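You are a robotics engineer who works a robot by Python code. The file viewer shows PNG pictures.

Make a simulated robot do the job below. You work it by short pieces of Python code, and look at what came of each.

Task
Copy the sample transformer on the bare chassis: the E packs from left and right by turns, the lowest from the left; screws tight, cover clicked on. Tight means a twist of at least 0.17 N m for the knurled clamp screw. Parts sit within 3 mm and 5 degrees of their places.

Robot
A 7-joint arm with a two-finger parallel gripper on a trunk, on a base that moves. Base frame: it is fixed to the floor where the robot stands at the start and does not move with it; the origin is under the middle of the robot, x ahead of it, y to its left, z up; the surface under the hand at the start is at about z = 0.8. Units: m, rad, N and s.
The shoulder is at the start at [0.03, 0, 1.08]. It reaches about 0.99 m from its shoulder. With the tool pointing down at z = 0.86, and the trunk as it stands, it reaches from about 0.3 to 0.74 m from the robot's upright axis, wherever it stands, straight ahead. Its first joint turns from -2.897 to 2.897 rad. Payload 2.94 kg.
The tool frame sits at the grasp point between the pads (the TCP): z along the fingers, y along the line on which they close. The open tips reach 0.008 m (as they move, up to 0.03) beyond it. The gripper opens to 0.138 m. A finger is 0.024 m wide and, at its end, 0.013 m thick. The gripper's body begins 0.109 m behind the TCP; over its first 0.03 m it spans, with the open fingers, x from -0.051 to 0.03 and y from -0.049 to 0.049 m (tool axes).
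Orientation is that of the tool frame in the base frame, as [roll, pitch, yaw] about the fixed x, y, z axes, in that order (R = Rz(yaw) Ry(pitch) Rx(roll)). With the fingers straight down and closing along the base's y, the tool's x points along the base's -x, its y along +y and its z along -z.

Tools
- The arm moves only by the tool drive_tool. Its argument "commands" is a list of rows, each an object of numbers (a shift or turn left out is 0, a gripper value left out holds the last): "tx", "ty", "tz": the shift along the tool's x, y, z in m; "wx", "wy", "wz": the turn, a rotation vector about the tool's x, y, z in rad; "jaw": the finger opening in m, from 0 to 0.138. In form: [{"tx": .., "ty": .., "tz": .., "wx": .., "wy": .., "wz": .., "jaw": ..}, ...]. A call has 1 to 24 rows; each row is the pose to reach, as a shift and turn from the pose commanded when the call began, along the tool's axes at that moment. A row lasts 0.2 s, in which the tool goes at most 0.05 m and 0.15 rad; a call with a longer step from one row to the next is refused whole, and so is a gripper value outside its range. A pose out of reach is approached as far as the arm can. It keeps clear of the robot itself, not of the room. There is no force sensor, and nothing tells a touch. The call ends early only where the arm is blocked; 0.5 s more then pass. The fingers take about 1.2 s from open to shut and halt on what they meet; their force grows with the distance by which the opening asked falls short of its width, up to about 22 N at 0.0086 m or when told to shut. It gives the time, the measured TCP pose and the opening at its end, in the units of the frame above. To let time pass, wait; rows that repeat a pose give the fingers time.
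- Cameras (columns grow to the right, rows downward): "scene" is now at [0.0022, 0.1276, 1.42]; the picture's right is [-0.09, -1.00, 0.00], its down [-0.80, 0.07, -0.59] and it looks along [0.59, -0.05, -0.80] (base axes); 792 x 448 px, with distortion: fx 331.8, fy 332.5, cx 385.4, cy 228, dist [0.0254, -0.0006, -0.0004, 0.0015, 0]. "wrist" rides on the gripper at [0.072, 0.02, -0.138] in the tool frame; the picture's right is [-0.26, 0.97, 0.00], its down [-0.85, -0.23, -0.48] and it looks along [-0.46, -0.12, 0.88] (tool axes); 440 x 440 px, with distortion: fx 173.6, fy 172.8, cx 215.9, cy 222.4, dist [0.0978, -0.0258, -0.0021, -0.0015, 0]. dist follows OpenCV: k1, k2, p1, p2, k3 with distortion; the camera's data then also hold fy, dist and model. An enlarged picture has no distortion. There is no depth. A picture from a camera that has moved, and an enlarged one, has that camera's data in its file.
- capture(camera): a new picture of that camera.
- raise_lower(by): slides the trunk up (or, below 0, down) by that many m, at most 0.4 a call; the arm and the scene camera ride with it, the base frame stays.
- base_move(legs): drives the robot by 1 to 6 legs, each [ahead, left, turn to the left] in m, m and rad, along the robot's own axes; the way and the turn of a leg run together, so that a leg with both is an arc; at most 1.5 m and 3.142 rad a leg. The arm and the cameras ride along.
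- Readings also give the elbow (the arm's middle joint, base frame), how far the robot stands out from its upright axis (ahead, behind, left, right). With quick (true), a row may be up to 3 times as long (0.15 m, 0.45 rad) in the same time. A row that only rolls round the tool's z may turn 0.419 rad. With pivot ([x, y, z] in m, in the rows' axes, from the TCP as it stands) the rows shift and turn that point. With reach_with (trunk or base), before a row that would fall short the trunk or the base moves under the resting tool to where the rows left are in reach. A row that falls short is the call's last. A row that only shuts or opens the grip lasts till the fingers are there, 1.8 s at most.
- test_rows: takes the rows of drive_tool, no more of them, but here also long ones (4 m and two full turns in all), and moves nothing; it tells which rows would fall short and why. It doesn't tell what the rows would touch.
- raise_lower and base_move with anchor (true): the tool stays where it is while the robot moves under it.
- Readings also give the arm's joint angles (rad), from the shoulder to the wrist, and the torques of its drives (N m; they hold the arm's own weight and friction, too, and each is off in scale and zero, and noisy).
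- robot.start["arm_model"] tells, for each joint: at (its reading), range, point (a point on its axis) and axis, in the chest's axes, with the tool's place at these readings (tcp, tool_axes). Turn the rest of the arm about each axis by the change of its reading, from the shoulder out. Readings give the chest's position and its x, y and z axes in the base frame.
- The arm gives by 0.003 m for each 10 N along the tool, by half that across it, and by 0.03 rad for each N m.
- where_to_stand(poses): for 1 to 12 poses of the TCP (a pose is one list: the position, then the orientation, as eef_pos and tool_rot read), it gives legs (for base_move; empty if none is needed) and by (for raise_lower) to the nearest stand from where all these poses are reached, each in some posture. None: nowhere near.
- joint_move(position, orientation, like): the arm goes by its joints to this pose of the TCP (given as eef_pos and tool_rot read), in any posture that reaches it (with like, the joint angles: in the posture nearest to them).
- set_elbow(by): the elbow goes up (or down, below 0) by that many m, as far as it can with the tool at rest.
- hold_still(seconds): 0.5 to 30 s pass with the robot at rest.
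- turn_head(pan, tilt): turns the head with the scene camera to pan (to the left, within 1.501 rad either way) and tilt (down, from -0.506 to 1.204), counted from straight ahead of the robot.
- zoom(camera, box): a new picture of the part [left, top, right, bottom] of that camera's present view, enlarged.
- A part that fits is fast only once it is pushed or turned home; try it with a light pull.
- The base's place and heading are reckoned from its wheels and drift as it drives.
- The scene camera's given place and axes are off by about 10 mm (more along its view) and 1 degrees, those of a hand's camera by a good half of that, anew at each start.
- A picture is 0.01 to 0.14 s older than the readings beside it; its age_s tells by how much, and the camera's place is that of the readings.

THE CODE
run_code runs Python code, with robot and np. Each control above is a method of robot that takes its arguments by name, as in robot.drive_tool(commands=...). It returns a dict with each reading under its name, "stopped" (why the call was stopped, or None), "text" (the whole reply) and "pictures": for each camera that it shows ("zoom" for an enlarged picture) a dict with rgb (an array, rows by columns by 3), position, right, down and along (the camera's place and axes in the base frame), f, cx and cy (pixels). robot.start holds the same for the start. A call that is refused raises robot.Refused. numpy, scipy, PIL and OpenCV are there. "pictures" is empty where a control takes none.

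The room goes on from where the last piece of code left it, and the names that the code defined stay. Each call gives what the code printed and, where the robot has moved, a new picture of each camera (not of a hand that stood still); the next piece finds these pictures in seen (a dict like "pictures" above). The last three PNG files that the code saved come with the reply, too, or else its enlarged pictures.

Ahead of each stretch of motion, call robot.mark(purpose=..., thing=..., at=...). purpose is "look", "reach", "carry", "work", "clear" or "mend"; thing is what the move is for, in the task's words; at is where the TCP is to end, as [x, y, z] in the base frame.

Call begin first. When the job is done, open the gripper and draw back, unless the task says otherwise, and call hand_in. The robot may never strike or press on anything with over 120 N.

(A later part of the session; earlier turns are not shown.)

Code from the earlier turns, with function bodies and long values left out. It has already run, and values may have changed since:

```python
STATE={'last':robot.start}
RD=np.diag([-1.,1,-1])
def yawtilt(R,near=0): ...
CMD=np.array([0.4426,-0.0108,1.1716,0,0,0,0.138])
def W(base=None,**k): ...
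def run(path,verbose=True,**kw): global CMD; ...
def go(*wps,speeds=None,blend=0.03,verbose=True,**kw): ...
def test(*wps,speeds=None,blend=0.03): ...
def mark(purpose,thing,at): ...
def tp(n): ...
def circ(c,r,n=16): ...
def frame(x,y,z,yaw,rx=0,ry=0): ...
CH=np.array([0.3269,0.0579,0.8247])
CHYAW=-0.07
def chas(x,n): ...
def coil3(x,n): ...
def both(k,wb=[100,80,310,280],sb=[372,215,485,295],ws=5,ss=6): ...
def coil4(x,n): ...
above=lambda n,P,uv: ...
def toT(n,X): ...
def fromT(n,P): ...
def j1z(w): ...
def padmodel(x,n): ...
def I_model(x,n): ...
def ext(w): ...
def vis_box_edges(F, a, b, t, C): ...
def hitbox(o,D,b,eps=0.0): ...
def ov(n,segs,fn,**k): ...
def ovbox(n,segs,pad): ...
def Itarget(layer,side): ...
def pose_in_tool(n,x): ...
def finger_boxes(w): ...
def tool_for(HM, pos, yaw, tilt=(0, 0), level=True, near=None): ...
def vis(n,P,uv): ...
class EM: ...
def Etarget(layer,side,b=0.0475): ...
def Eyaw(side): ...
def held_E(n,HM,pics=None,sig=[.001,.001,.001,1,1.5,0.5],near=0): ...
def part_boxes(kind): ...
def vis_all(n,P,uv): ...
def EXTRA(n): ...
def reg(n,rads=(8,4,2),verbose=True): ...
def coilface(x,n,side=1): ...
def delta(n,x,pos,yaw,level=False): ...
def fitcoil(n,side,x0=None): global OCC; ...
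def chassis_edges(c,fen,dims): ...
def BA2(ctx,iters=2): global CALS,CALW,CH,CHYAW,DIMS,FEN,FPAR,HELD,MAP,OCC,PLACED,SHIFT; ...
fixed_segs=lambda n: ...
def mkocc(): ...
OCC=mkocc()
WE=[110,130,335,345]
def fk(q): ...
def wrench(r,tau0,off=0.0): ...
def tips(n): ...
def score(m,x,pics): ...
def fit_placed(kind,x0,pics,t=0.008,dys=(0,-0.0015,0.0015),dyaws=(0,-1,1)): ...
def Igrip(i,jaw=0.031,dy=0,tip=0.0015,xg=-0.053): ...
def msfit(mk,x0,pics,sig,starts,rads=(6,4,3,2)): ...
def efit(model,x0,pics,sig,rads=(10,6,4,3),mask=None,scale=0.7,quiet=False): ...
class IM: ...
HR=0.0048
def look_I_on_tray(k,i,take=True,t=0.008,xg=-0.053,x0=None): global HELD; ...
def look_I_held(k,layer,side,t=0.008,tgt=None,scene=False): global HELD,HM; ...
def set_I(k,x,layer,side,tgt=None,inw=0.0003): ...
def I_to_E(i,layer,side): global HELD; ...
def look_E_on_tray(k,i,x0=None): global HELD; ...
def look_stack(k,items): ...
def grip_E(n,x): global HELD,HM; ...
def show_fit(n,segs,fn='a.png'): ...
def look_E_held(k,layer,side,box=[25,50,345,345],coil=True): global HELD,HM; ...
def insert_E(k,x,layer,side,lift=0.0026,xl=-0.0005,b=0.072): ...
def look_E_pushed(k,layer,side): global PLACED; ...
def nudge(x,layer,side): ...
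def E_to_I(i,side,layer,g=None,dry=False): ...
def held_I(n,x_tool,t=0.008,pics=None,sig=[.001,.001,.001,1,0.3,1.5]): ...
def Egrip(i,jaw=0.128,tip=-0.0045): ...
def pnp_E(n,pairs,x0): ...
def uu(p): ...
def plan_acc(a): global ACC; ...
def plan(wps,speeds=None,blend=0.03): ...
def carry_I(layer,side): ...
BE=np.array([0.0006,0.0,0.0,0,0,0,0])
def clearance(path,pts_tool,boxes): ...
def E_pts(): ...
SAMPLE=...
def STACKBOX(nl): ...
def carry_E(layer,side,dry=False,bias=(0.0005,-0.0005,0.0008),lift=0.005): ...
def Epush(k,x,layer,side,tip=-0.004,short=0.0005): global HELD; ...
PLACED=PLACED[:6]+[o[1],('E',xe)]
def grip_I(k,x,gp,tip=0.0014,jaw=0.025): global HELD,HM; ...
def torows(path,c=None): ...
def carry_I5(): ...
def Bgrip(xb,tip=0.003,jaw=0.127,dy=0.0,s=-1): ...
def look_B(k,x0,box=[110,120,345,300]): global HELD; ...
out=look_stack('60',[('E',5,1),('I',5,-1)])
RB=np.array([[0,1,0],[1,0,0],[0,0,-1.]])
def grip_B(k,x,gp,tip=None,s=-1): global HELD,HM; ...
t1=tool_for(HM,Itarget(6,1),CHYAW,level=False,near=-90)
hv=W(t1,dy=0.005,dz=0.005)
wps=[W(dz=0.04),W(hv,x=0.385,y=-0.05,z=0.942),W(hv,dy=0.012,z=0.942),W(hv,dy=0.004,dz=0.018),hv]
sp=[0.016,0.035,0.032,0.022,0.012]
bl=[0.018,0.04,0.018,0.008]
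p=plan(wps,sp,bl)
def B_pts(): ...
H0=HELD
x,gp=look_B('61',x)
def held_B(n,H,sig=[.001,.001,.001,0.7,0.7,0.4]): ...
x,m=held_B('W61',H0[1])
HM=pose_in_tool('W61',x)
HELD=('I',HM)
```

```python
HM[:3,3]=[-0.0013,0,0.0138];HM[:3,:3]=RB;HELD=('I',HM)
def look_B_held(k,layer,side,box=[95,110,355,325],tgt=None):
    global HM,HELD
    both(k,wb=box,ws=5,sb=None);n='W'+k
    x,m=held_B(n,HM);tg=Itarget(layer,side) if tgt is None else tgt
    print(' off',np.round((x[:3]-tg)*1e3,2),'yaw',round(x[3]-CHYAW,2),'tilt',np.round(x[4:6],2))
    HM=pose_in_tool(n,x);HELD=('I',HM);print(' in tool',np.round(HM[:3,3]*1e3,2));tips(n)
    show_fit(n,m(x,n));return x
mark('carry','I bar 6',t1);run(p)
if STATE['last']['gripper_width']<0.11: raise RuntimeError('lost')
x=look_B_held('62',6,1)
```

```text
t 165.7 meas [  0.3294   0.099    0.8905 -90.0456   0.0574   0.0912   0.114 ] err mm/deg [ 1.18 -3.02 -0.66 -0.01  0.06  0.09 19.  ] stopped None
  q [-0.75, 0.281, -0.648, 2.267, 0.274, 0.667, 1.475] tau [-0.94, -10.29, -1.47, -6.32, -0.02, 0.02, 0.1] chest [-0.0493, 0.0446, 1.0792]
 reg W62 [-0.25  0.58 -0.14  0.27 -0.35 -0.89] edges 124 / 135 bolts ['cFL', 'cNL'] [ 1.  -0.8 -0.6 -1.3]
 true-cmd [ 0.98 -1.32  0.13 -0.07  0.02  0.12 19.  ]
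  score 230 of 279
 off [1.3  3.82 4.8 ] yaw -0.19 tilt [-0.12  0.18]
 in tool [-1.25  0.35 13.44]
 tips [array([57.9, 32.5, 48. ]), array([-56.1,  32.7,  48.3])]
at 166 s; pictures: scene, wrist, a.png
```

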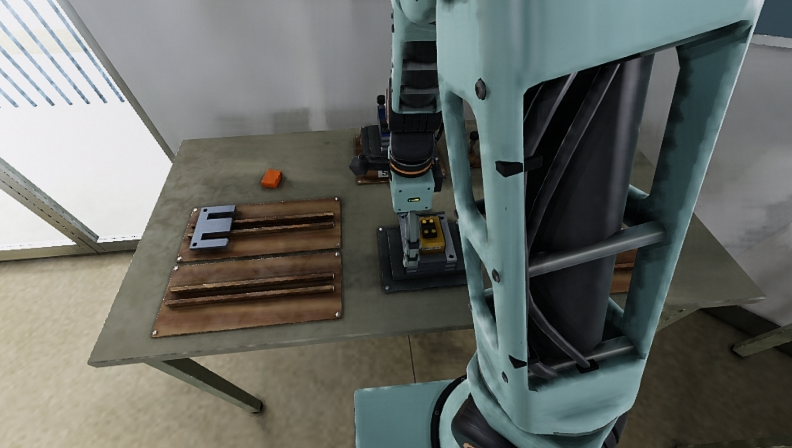

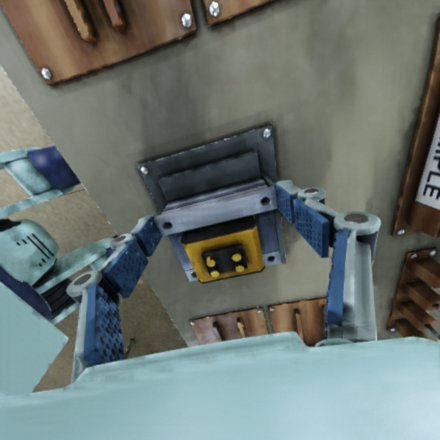

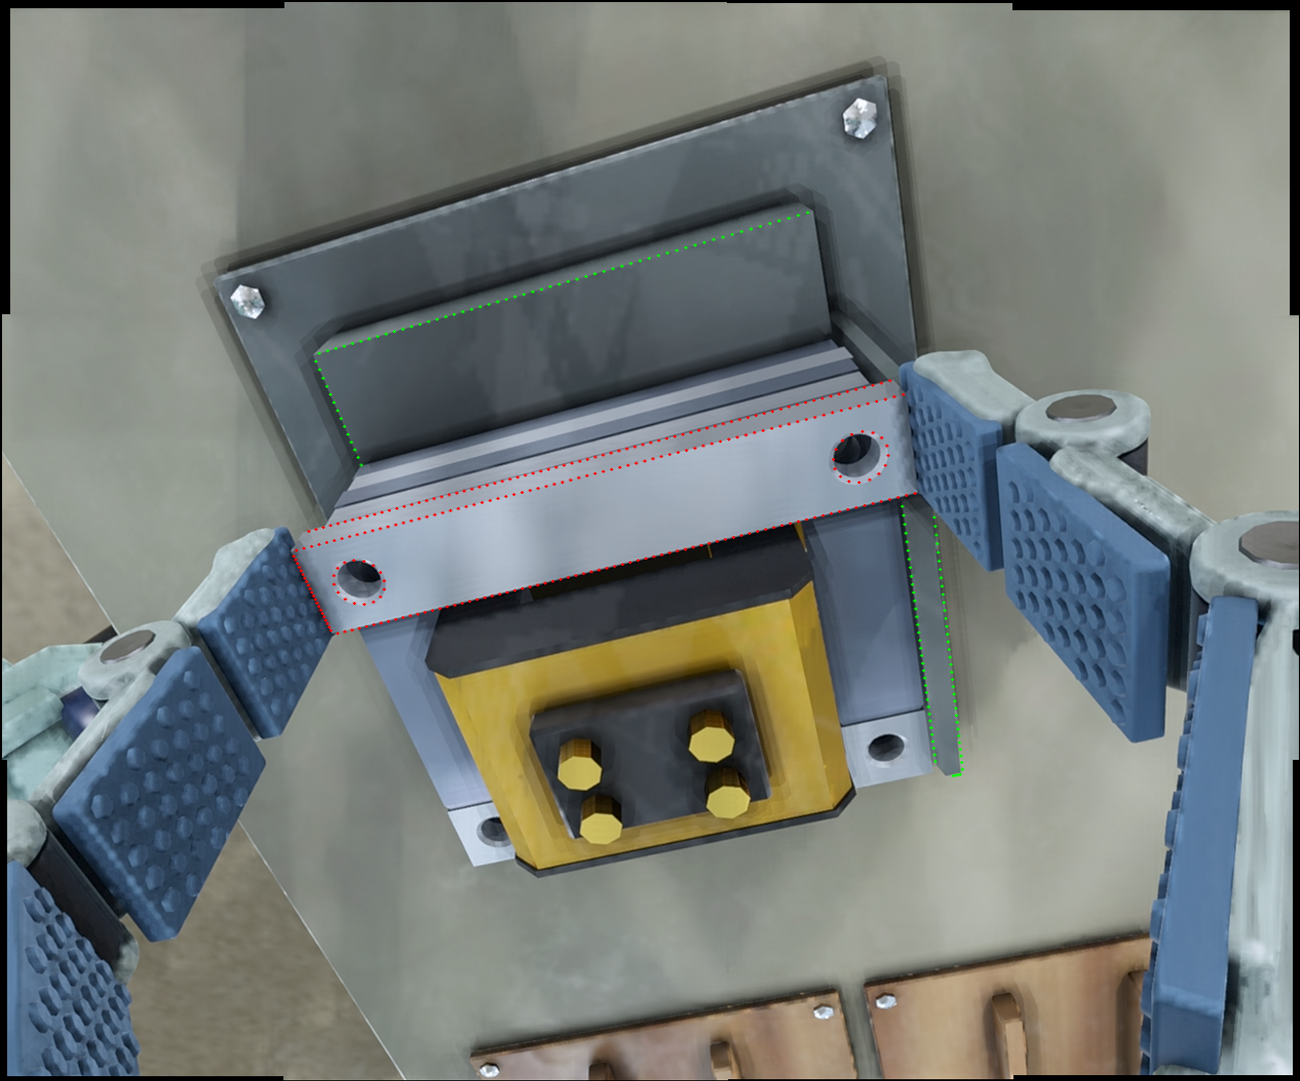

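```python
print(HR)
def holefit(n,c,R=None,r=None,rads=(8,5,3,2)):
    # centre of a chamfer rim in its own plane
    r=HR if r is None else r
    best=None
    for d in [(0,0),(6e-4,0),(-6e-4,0),(0,6e-4),(0,-6e-4)]:
        mm=lambda x,n:circ([x[0],x[1],x[2]],x[3],32)
        xx=efit(mm,[c[0]+d[0],c[1]+d[1],c[2],r],[n],[.002,.002,0,0.0001],rads=rads,mask=vis,quiet=True);s=score(mm,xx,[n])
        if best is None or s>best[0]: best=(s,xx)
    return best
F=frame(*x[:6]);hs=[holefit('W62',F(g_*0.0475,0,0)) for g_ in(1,-1)]
for s_,h in hs: print(round(s_),np.round((h[:3]-CH)*1e3,2),h[3])
ov('W62',sum([circ(h[:3],h[3],32) for _,h in hs],[]),'a.png',maxw=1600,gamma=0.8);
```

```text
0.0048
29 [48.16 42.09 52.66] 0.004092998323037618
28 [-45.9   42.6   52.95] 0.004083090499450195
at 166 s; pictures: a.png
```

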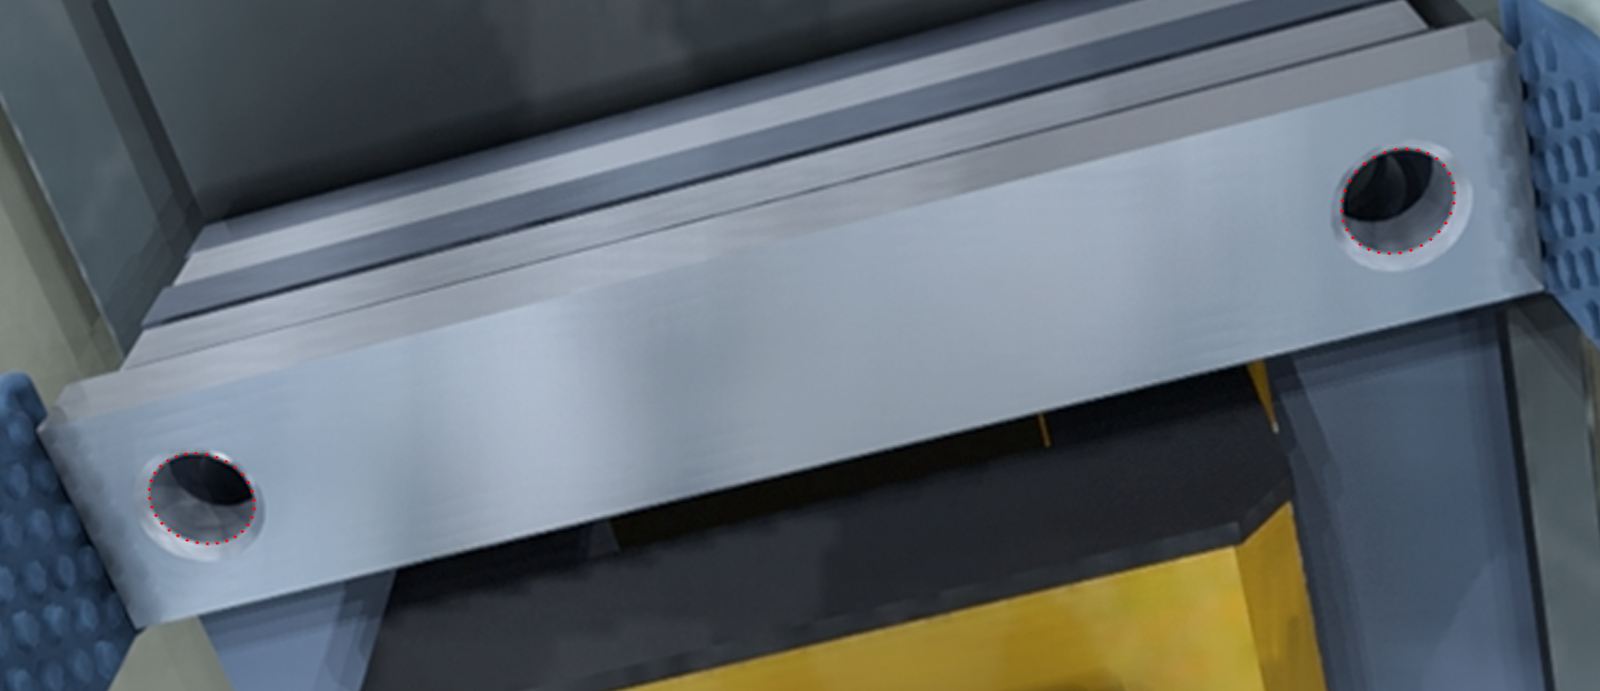

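```python
class BM(IM):
    def __call__(s,x,n):
        s.holes=False;out=IM.__call__(s,x,n);F=frame(*x[:6])
        for g_ in(1,-1): out+=circ(F(g_*0.0475,0,-0.001),0.0041,24)
        return out
def held_B(n,H,sig=[.001,.001,.001,0.7,0.7,0.4]):
    T,R=tp(n);Rw=R@H[:3,:3];o=T+R@H[:3,3];y,tl=yawtilt(Rw@RD,0)
    st=[np.array([*(R@np.array([a,0,c])),0,0,0]) for a in(-0.0007,0,0.0007) for c in(-0.001,0,0.001)]
    return msfit(BM,[*o,y,*tl],[n],sig,st,rads=(6,4,3,2))
x,m=held_B('W62',HM);print(np.round((x[:3]-Itarget(6,1))*1e3,2),x[3:]);HM=pose_in_tool('W62',x);HELD=('I',HM)
set_I('62',x,6,1,inw=0.0003)
x=look_B_held('63',6,1)
```

```text
score 254 of 273
[0.89 3.7  4.44] [-0.2008 -0.3641 -0.0198]
t 166.3 meas [  0.3278   0.0977   0.8881 -89.9311   0.0573  -0.0339   0.114 ] err mm/deg [ 0.51 -0.32  1.38 -0.06  0.06 -0.03 19.  ] stopped None
  q [-0.74, 0.286, -0.644, 2.274, 0.283, 0.656, 1.461] tau [-0.5, -10.1, -1.38, -6.28, 0.09, -0.04, 0.07] chest [-0.0493, 0.0446, 1.0792]
 reg W63 [-0.18 -0.1  -0.34 -0.05 -0.07 -0.44] edges 101 / 136 bolts ['cFL', 'cNL'] [-0.3  0.2 -0.3 -1.5]
 true-cmd [ 0.94  0.21  1.73 -0.12  0.03  0.04 19.  ]
  score 244 of 273
 off [-0.1   1.3   1.69] yaw 0.04 tilt [ 0.02 -0.31]
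 in tool [-1.3  -0.1  13.72]
 tips [array([57. , 30.1, 45.3]), array([-57. ,  30.1,  45.4])]
at 166 s; pictures: scene, wrist, a.png
```

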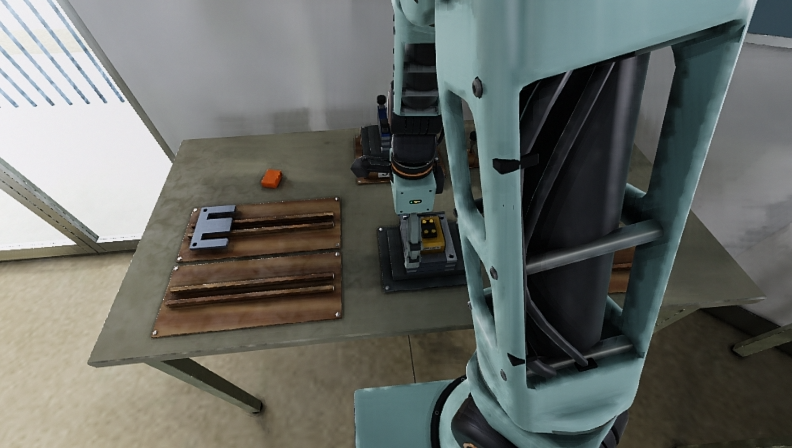

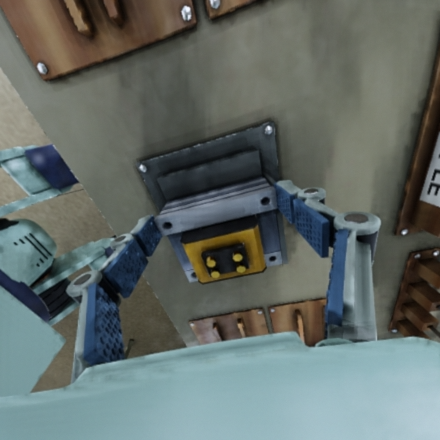

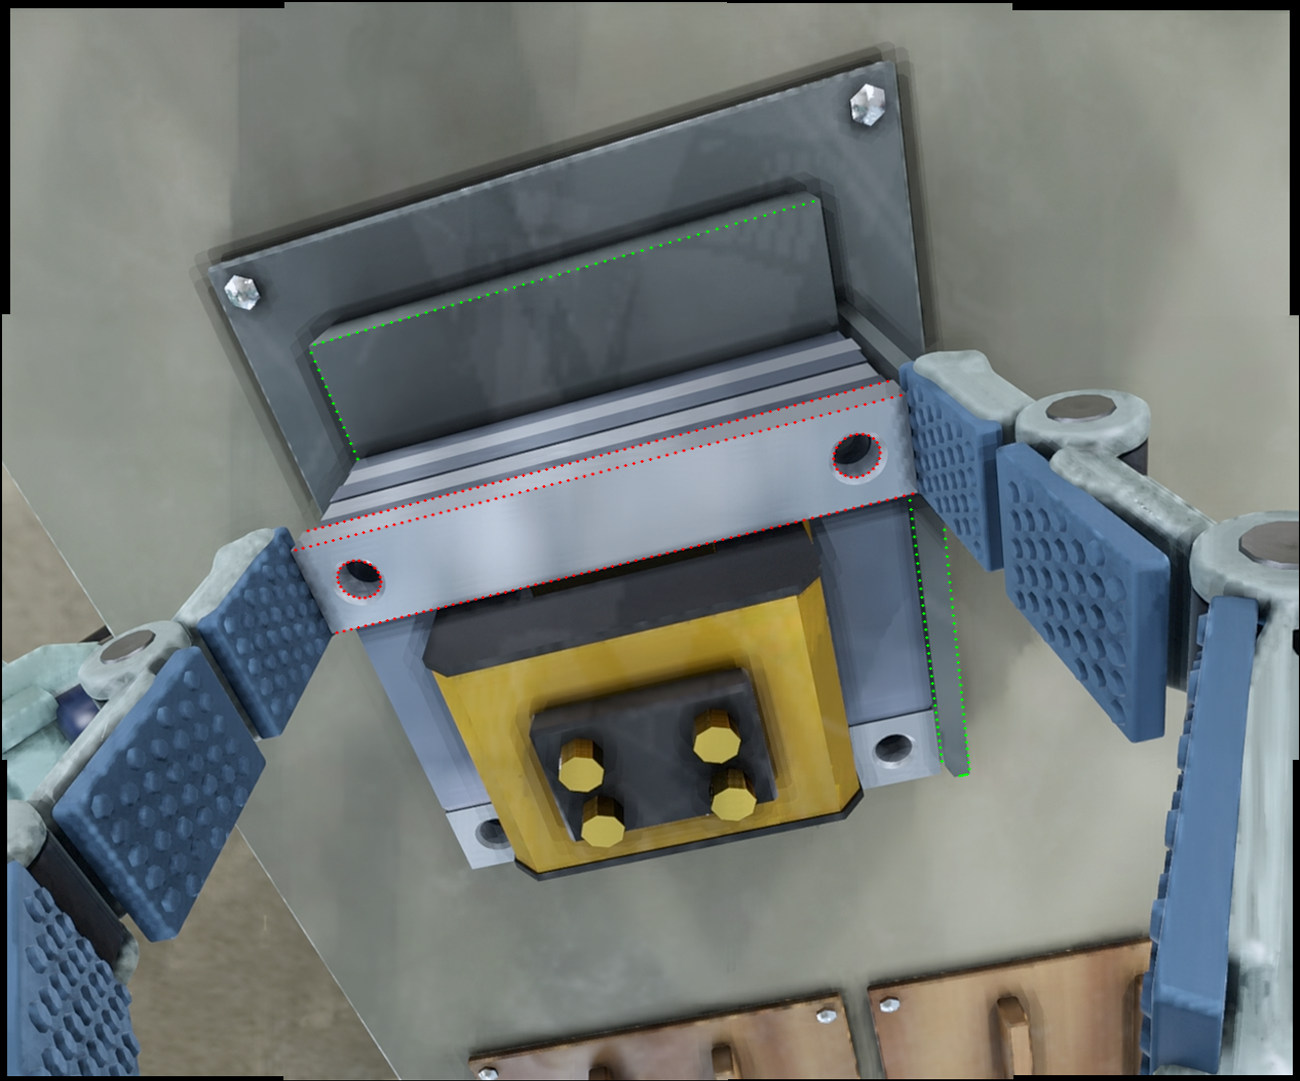

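```python
go(W(dy=-0.0016,dz=-0.0017),speeds=0.003)
x=look_B_held('64',6,1)
```

```text
t 166.9 meas [  0.3271   0.096    0.8863 -90.0456   0.0573  -0.034    0.114 ] err mm/deg [-0.19 -0.42  1.28 -0.17  0.06 -0.03 19.  ] stopped None
  q [-0.733, 0.288, -0.644, 2.278, 0.286, 0.651, 1.452] tau [-0.55, -9.56, -1.42, -6.47, 0.03, 0.01, 0.08] chest [-0.0495, 0.0446, 1.0792]
 reg W64 [ 0.27 -0.37  0.37 -0.02 -0.25 -0.14] edges 101 / 131 bolts ['cFL', 'cNL'] [ 0.1 -0.6 -0.6 -1.1]
 true-cmd [ 0.26 -0.16  1.79 -0.22  0.01 -0.   19.  ]
  score 221 of 242
 off [-0.78 -0.67  0.05] yaw -0.03 tilt [ 0.26 -0.42]
 in tool [-1.3  -0.12 13.72]
 tips [array([56.3, 28. , 43.7]), array([-57.7,  28.2,  43.7])]
at 167 s; pictures: scene, wrist, a.png
```

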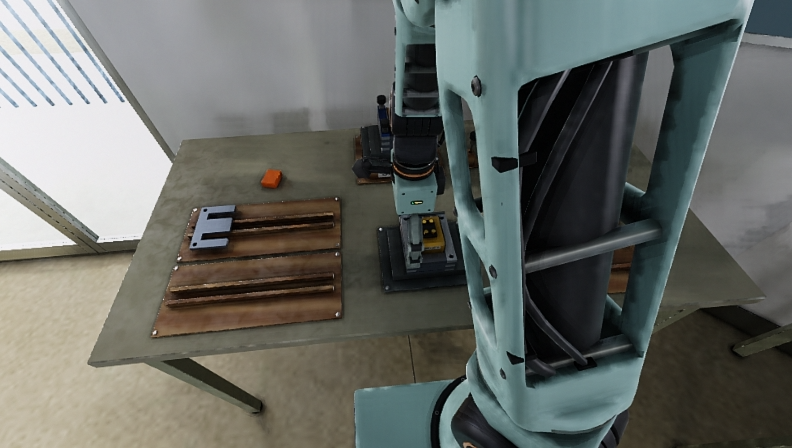

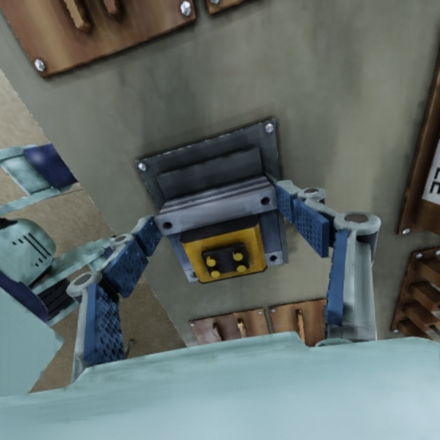

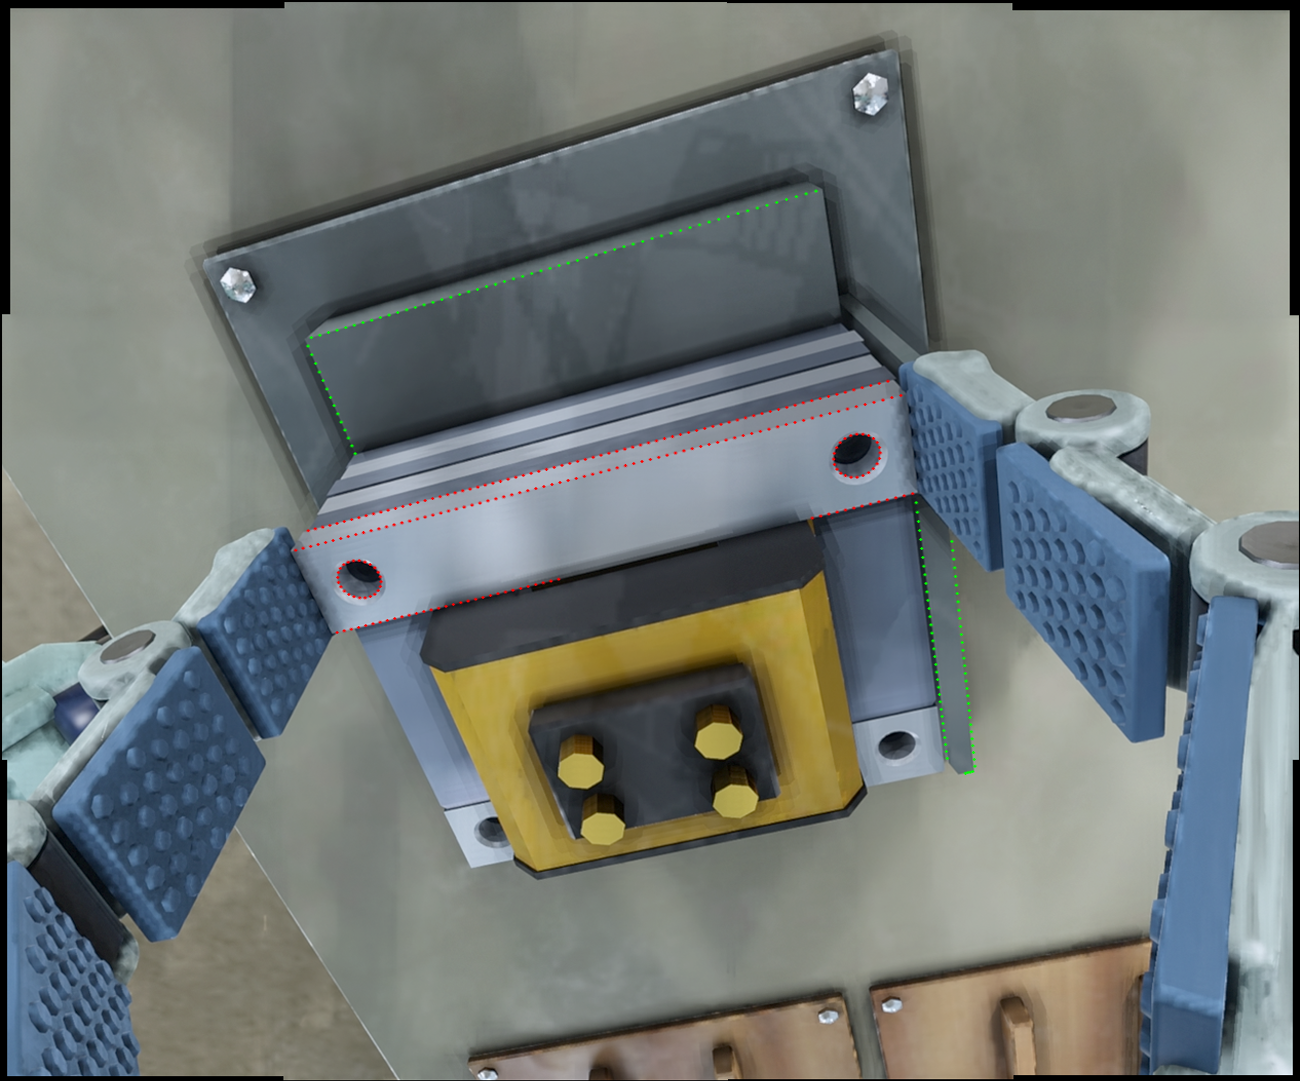

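```python
run([W(dx=0.0007)],verbose=False)
mark('clear','I bar 6',W(dz=0.025));run([W(jaw=0.128)],verbose=False);HELD=None
PLACED.append(('I',np.array([x[0]+0.0005,x[1],Itarget(6,1)[2],x[3],0,0])))
g=Egrip(2)-BE+np.array([0,0,0.0005,0,0,0,0])
wps=[W(dz=0.022,dy=0.004),W(g,y=0.50,x=0.427,dz=0.055),W(g,dz=0.03),g];sp=[0.02,0.047,0.03,0.016];bl=[0.012,0.03,0.015]
test(*wps,speeds=sp,blend=bl)
mark('reach','E pack 6',g);go(*wps,speeds=sp,blend=bl)
x,gp=look_E_on_tray('65',2)
out=look_stack('65',[('I',6,1)])
```

```text
15 rows: every row is in reach
t 171.5 meas [  0.4371   0.5403   0.8312 -90.0456   0.0001   0.0913   0.1276] err mm/deg [-1.03  0.09  0.2   0.02  0.    0.09 -0.4 ] stopped None
  q [-0.997, 1.154, -0.429, 0.843, 0.417, 1.213, 2.231] tau [-0.64, -24.91, -2.47, -7.62, 0.1, 0.01, -0.01] chest [-0.0496, 0.0445, 1.0791]
 reg W65 [0. 0. 0. 0. 0. 0.] edges 0 / 0 bolts [] []
 true-cmd [-0.51  1.32  0.53 -0.01 -0.03  0.06 -0.4 ]
  fit [('W65', 479, 450, 0.25)]
 back in tool mm [13.96  0.76 15.24] tips above underside -2.68 yaw 0.04 vs map [-0.36  0.27 -0.17]
 reg S65 [ 0.17  0.02  0.03 -0.01  0.04  0.01] edges 220 / 236 bolts ['cFL', 'cFR', 'cNR'] [-0.4  0.4 -0.2  0.2 -0.1  0.5]
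  score 192 of 246
  I 6 [ 0.43 -0.58  0.  ] -0.15
at 171 s; pictures: scene, wrist, a.png, b.png
```

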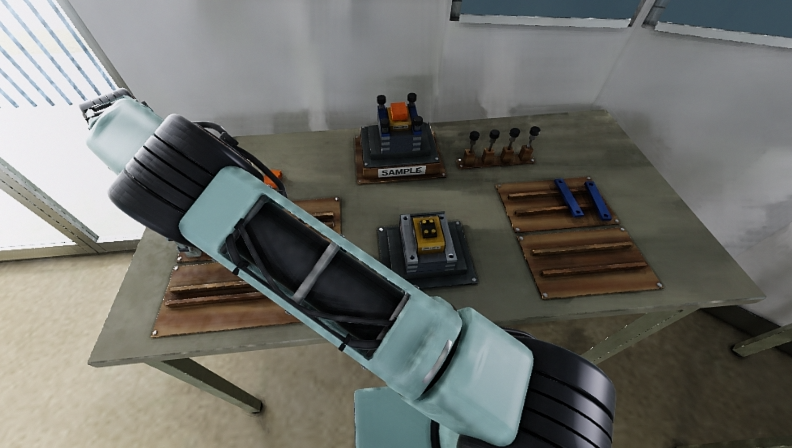

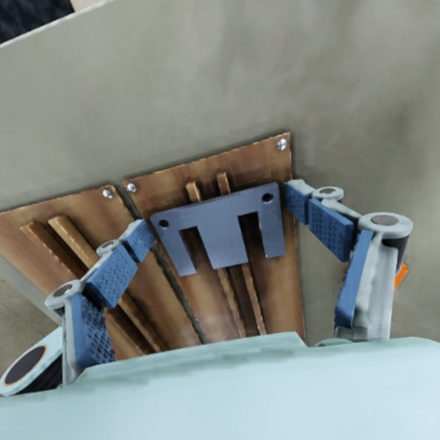

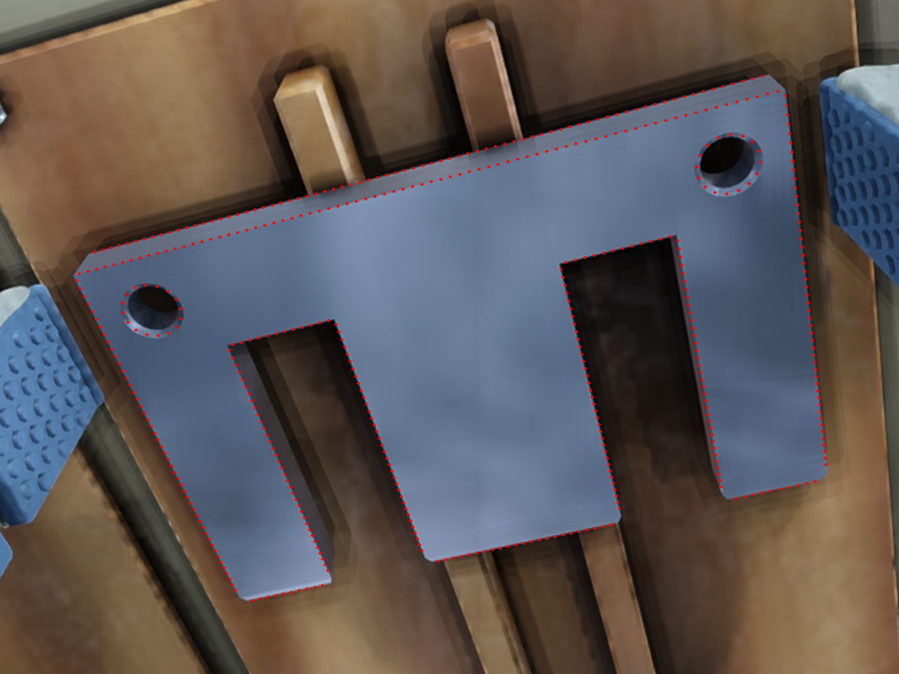

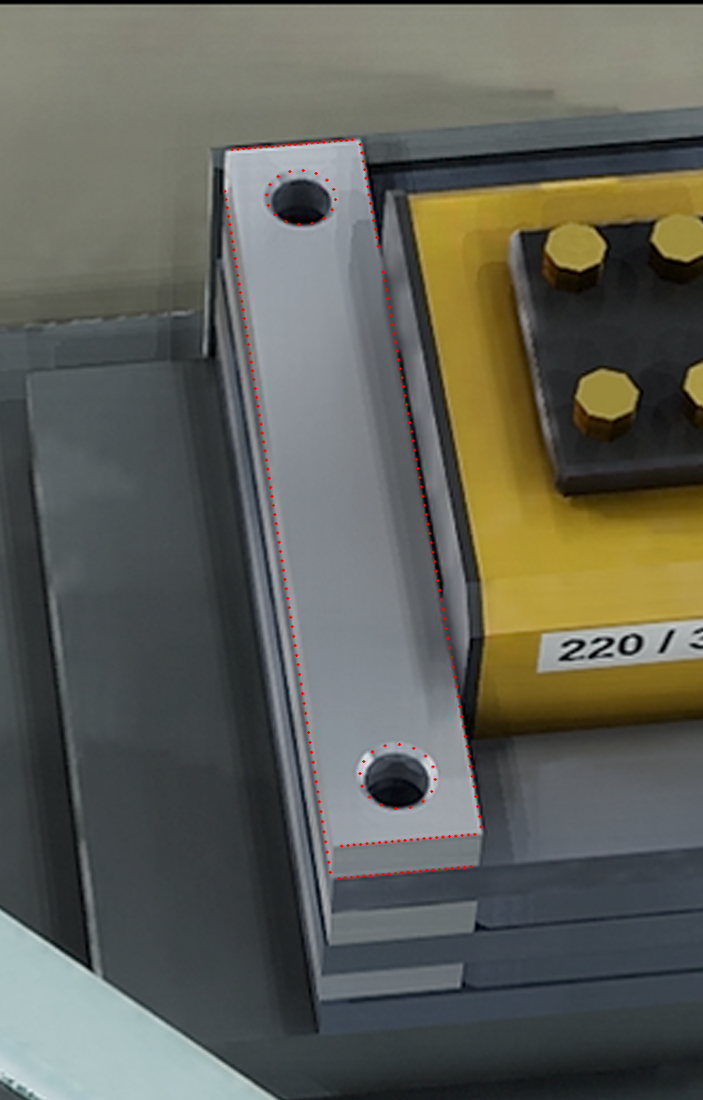

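```python
PLACED[-1]=out[0]
grip_E('W65',x);assert STATE['last']['gripper_width']>0.11
if carry_E(6,-1,lift=0.004):
    x=look_E_held('66',6,-1,box=[90,30,420,345])
```

```text
t 172.2 meas [  0.4373   0.5403   0.8312 -90.0455  -0.1147  -0.0912   0.1138] err mm/deg [-0.83  0.09  0.2   0.02 -0.11 -0.09 18.8 ] stopped None
  q [-0.998, 1.152, -0.429, 0.848, 0.417, 1.21, 2.231] tau [-0.96, -24.66, -2.62, -7.43, 0.08, 0.13, 0.06] chest [-0.0495, 0.0445, 1.0791]
31 every row is in reach (np.float64(0.015), 25.0, 6)
t 179.1 meas [ 0.326  -0.0386  0.8843 89.8738 -0.0575 -0.0911  0.1138] err mm/deg [ 0.27 -0.7   0.82 -0.09 -0.06 -0.09 18.8 ] stopped None
  q [0.354, 0.251, 0.131, 2.271, -0.058, 0.62, -1.751] tau [-0.08, -13.03, 0.64, -6.87, 0.17, 0.04, 0.01] chest [-0.0493, 0.0445, 1.0794]
 reg W66 [-0.62 -0.41 -0.96 -0.28  0.   -0.2 ] edges 54 / 79 bolts ['cNL', 'i3', 'i5'] [-0.4 -0.3  0.2  0.1  0.  -0.1]
 true-cmd [-0.35 -0.8   0.49 -0.12 -0.07 -0.09 18.8 ]
  fit [('W66', 448, 422, 0.14)]
 off [ -2.75 -62.79   4.1 ] yaw 0.12 tilt [-0.36 -0.16]
  fit [('W66', 75, 72, 0.19)]
 coil face centre [ -0.18 -27.47 -16.2 ] yaw 0.09
at 179 s; pictures: scene, wrist, a.png
```

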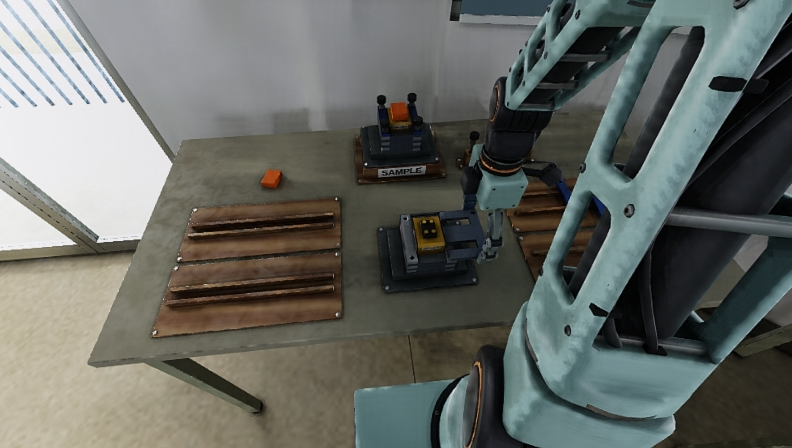

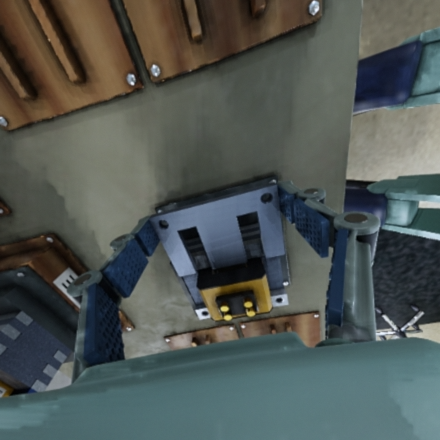

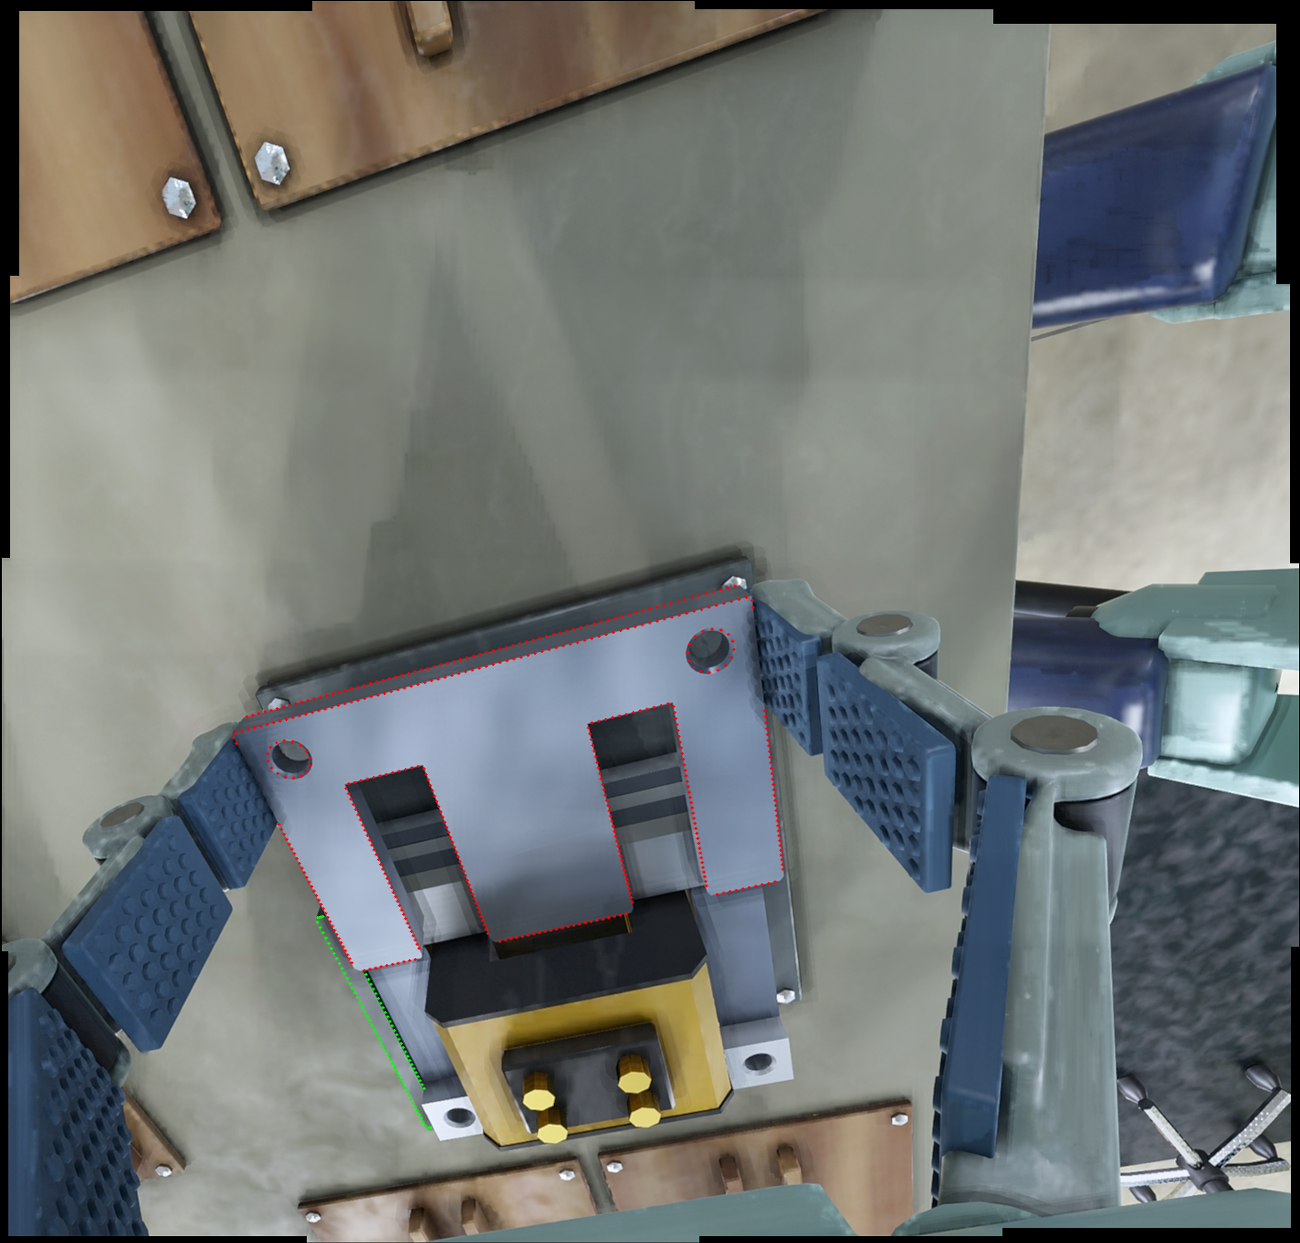

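```python
def atE(k,x,bb,dx,dz,layer=6,side=-1): return CMD+delta('W'+k,x,Etarget(layer,side,bb)+[dx,0,dz],Eyaw(side))
go(atE('66',x,0.1065,-0.0003,0.0005),speeds=0.003)
x=look_E_held('67',6,-1,box=[90,30,420,345])
```

```text
t 180.1 meas [ 0.3286 -0.0359  0.8791 89.8737  0.0571 -0.0914  0.1138] err mm/deg [ 0.39 -1.77 -0.8   0.03  0.06 -0.09 18.8 ] stopped None
  q [0.346, 0.265, 0.133, 2.267, -0.061, 0.613, -1.737] tau [-0.45, -12.97, 0.43, -6.79, 0.14, -0.02, 0.02] chest [-0.0493, 0.0445, 1.0794]
 reg W67 [-0.19  0.55  0.22  0.14 -0.03 -0.99] edges 50 / 80 bolts ['cFR', 'cNL', 'cNR', 'i3', 'i5'] [ 3.7  2.3 -0.8  0.4 -0.5  0.8  0.4 -0.3  0.2 -0.6]
 true-cmd [ 0.12 -0.88  0.42 -0.   -0.02 -0.13 18.8 ]
  fit [('W67', 446, 420, 0.16)]
 off [  0.21 -59.09   0.48] yaw 0.11 tilt [-0.34 -0.19]
  fit [('W67', 74, 70, 0.2)]
 coil face centre [ -0.05 -27.73 -16.2 ] yaw 0.13
at 180 s; pictures: scene, wrist, a.png
```

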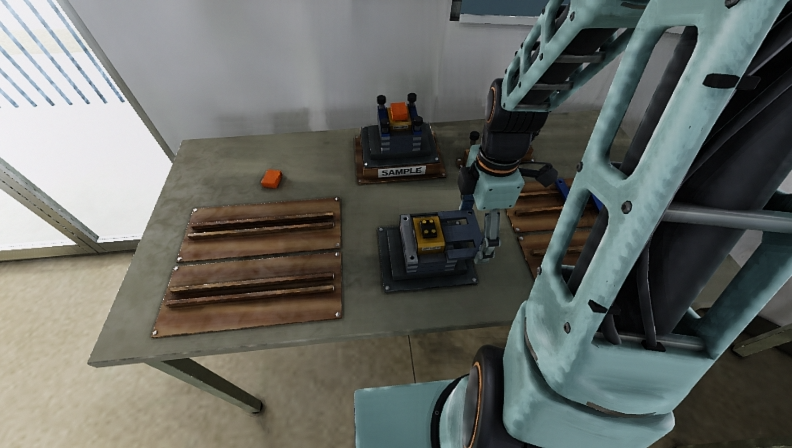

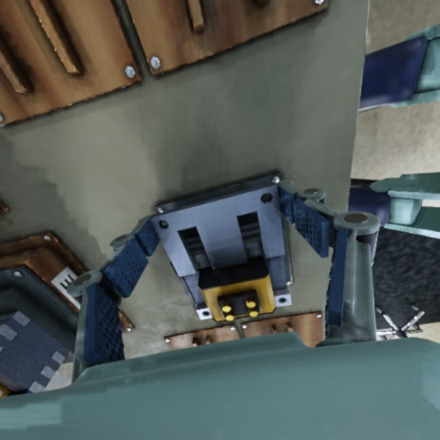

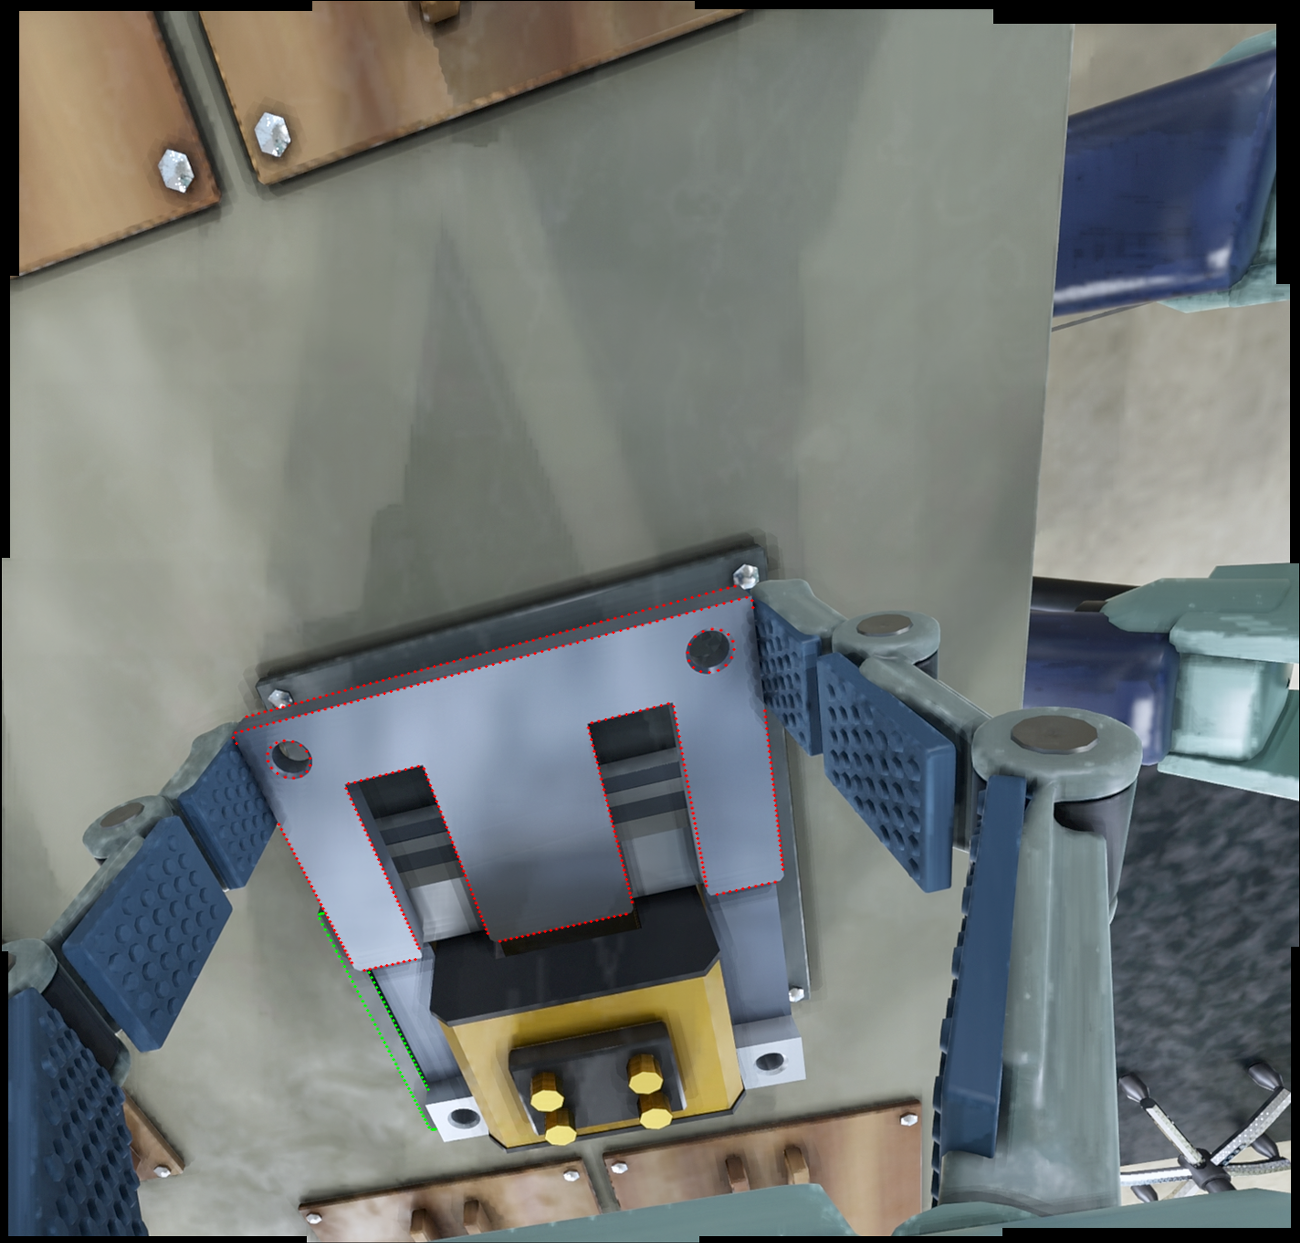

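```python
go(atE('67',x,0.103,-0.0002,0.0011),atE('67',x,0.098,-0.0002,0.0011),atE('67',x,0.080,-0.0001,0.001),atE('67',x,0.077,0.0,0.0),speeds=[0.003,0.004,0.008,0.003],blend=0.001)
x=look_E_held('68',6,-1,box=WE)
```

```text
t 181.7 meas [ 0.3288 -0.0045  0.8793 89.9884  0.1146  0.0339  0.1138] err mm/deg [ 0.75  0.04 -0.13  0.26  0.11  0.03 18.8 ] stopped None
  q [0.281, 0.258, 0.154, 2.279, -0.068, 0.609, -1.648] tau [-0.4, -11.69, 0.67, -6.83, 0.14, -0.15, 0.14] chest [-0.0494, 0.0445, 1.0795]
 reg W68 [-0.95 -0.9   0.27 -0.09  0.37 -0.61] edges 101 / 113 bolts ['cFR', 'cNL', 'cNR'] [ 0.7 -0.2 -3.1  0.1  0.4 -0. ]
 true-cmd [ 0.55 -0.01  0.48  0.22  0.08  0.08 18.8 ]
  fit [('W68', 361, 336, 0.17)]
 off [  0.37 -28.65   0.  ] yaw 0.14 tilt [-0.14 -0.11]
  fit [('W68', 71, 64, 0.34)]
 coil face centre [  0.07 -27.56 -16.2 ] yaw 0.24
at 182 s; pictures: scene, wrist, a.png
```

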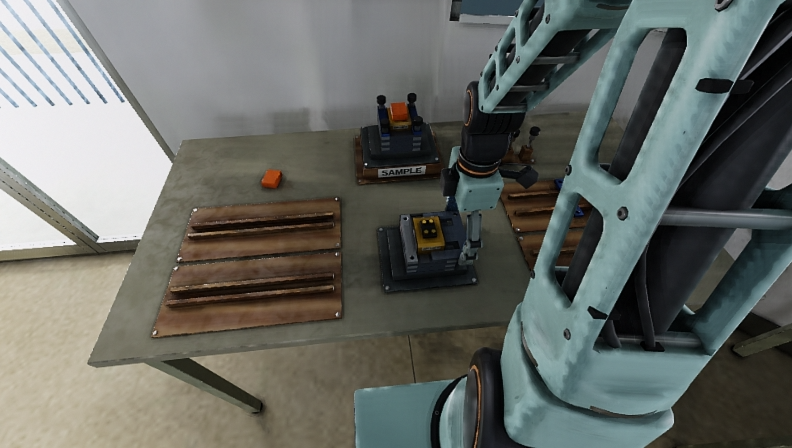

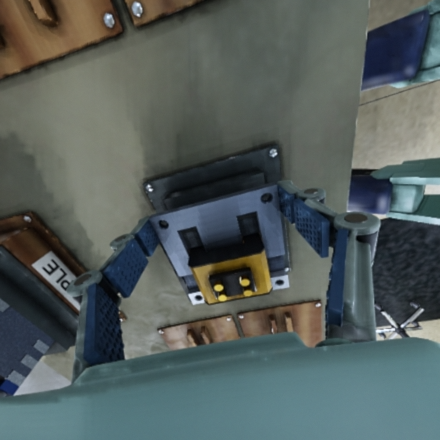

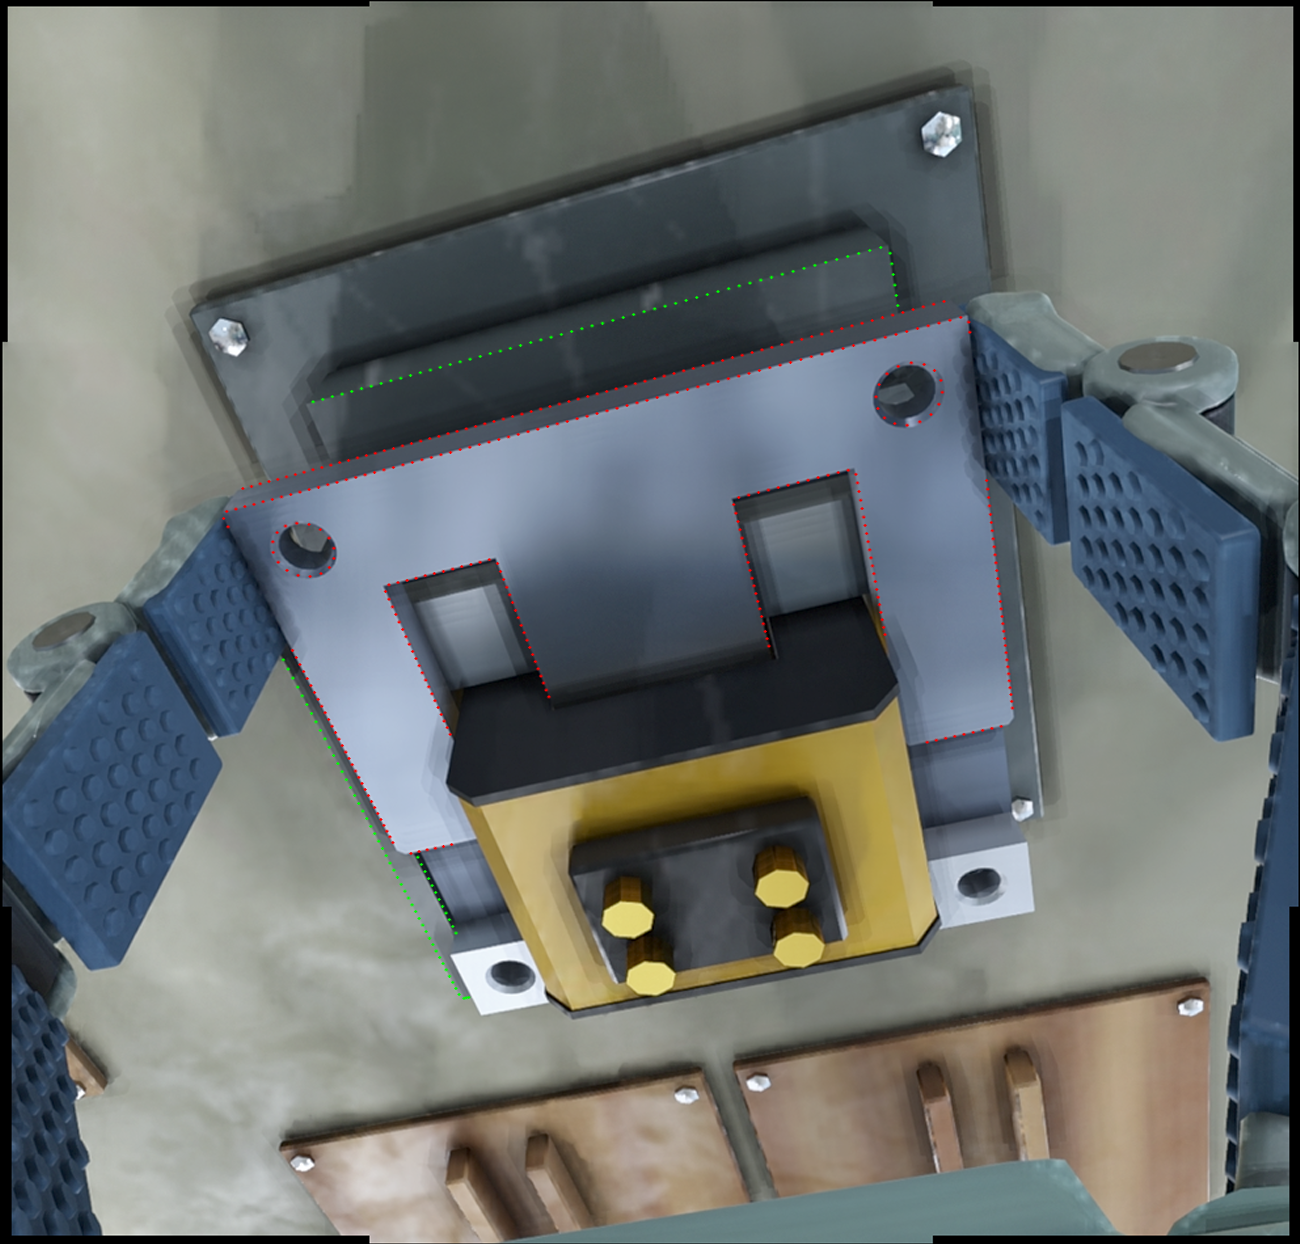

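```python
Epush('68',x,6,-1,tip=-0.003,short=0.0001)
x=look_E_pushed('69',6,-1)
```

```text
t 185.9 meas [ 0.3275 -0.0024  0.8907 89.8737  0.0001  0.034   0.0639] err mm/deg [-0.82 -0.24  0.5  -0.19  0.    0.03 -0.1 ] stopped None
  q [0.281, 0.23, 0.162, 2.274, -0.063, 0.642, -1.644] tau [-0.83, -9.89, 1.24, -5.9, 0.54, 0.05, -0.03] chest [-0.0496, 0.0445, 1.0794]
 reg W69 [ 0.04 -0.07  0.22  0.17  0.12 -0.29] edges 71 / 72 bolts ['cFR', 'cNR'] [ 1.4 -0.1  0.  -0.1]
 true-cmd [-0.07 -0.2   1.18 -0.17  0.03  0.05 -0.1 ]
  score 123 of 143
 off [ 0.24 -0.48  0.  ] yaw 0.01 back in tool [-0.012  -0.0002  0.0183]
 tips [array([-31.9, -49.4,  37.9]), array([ 32. , -49.5,  37.8])]
at 186 s; pictures: scene, wrist, a.png
```

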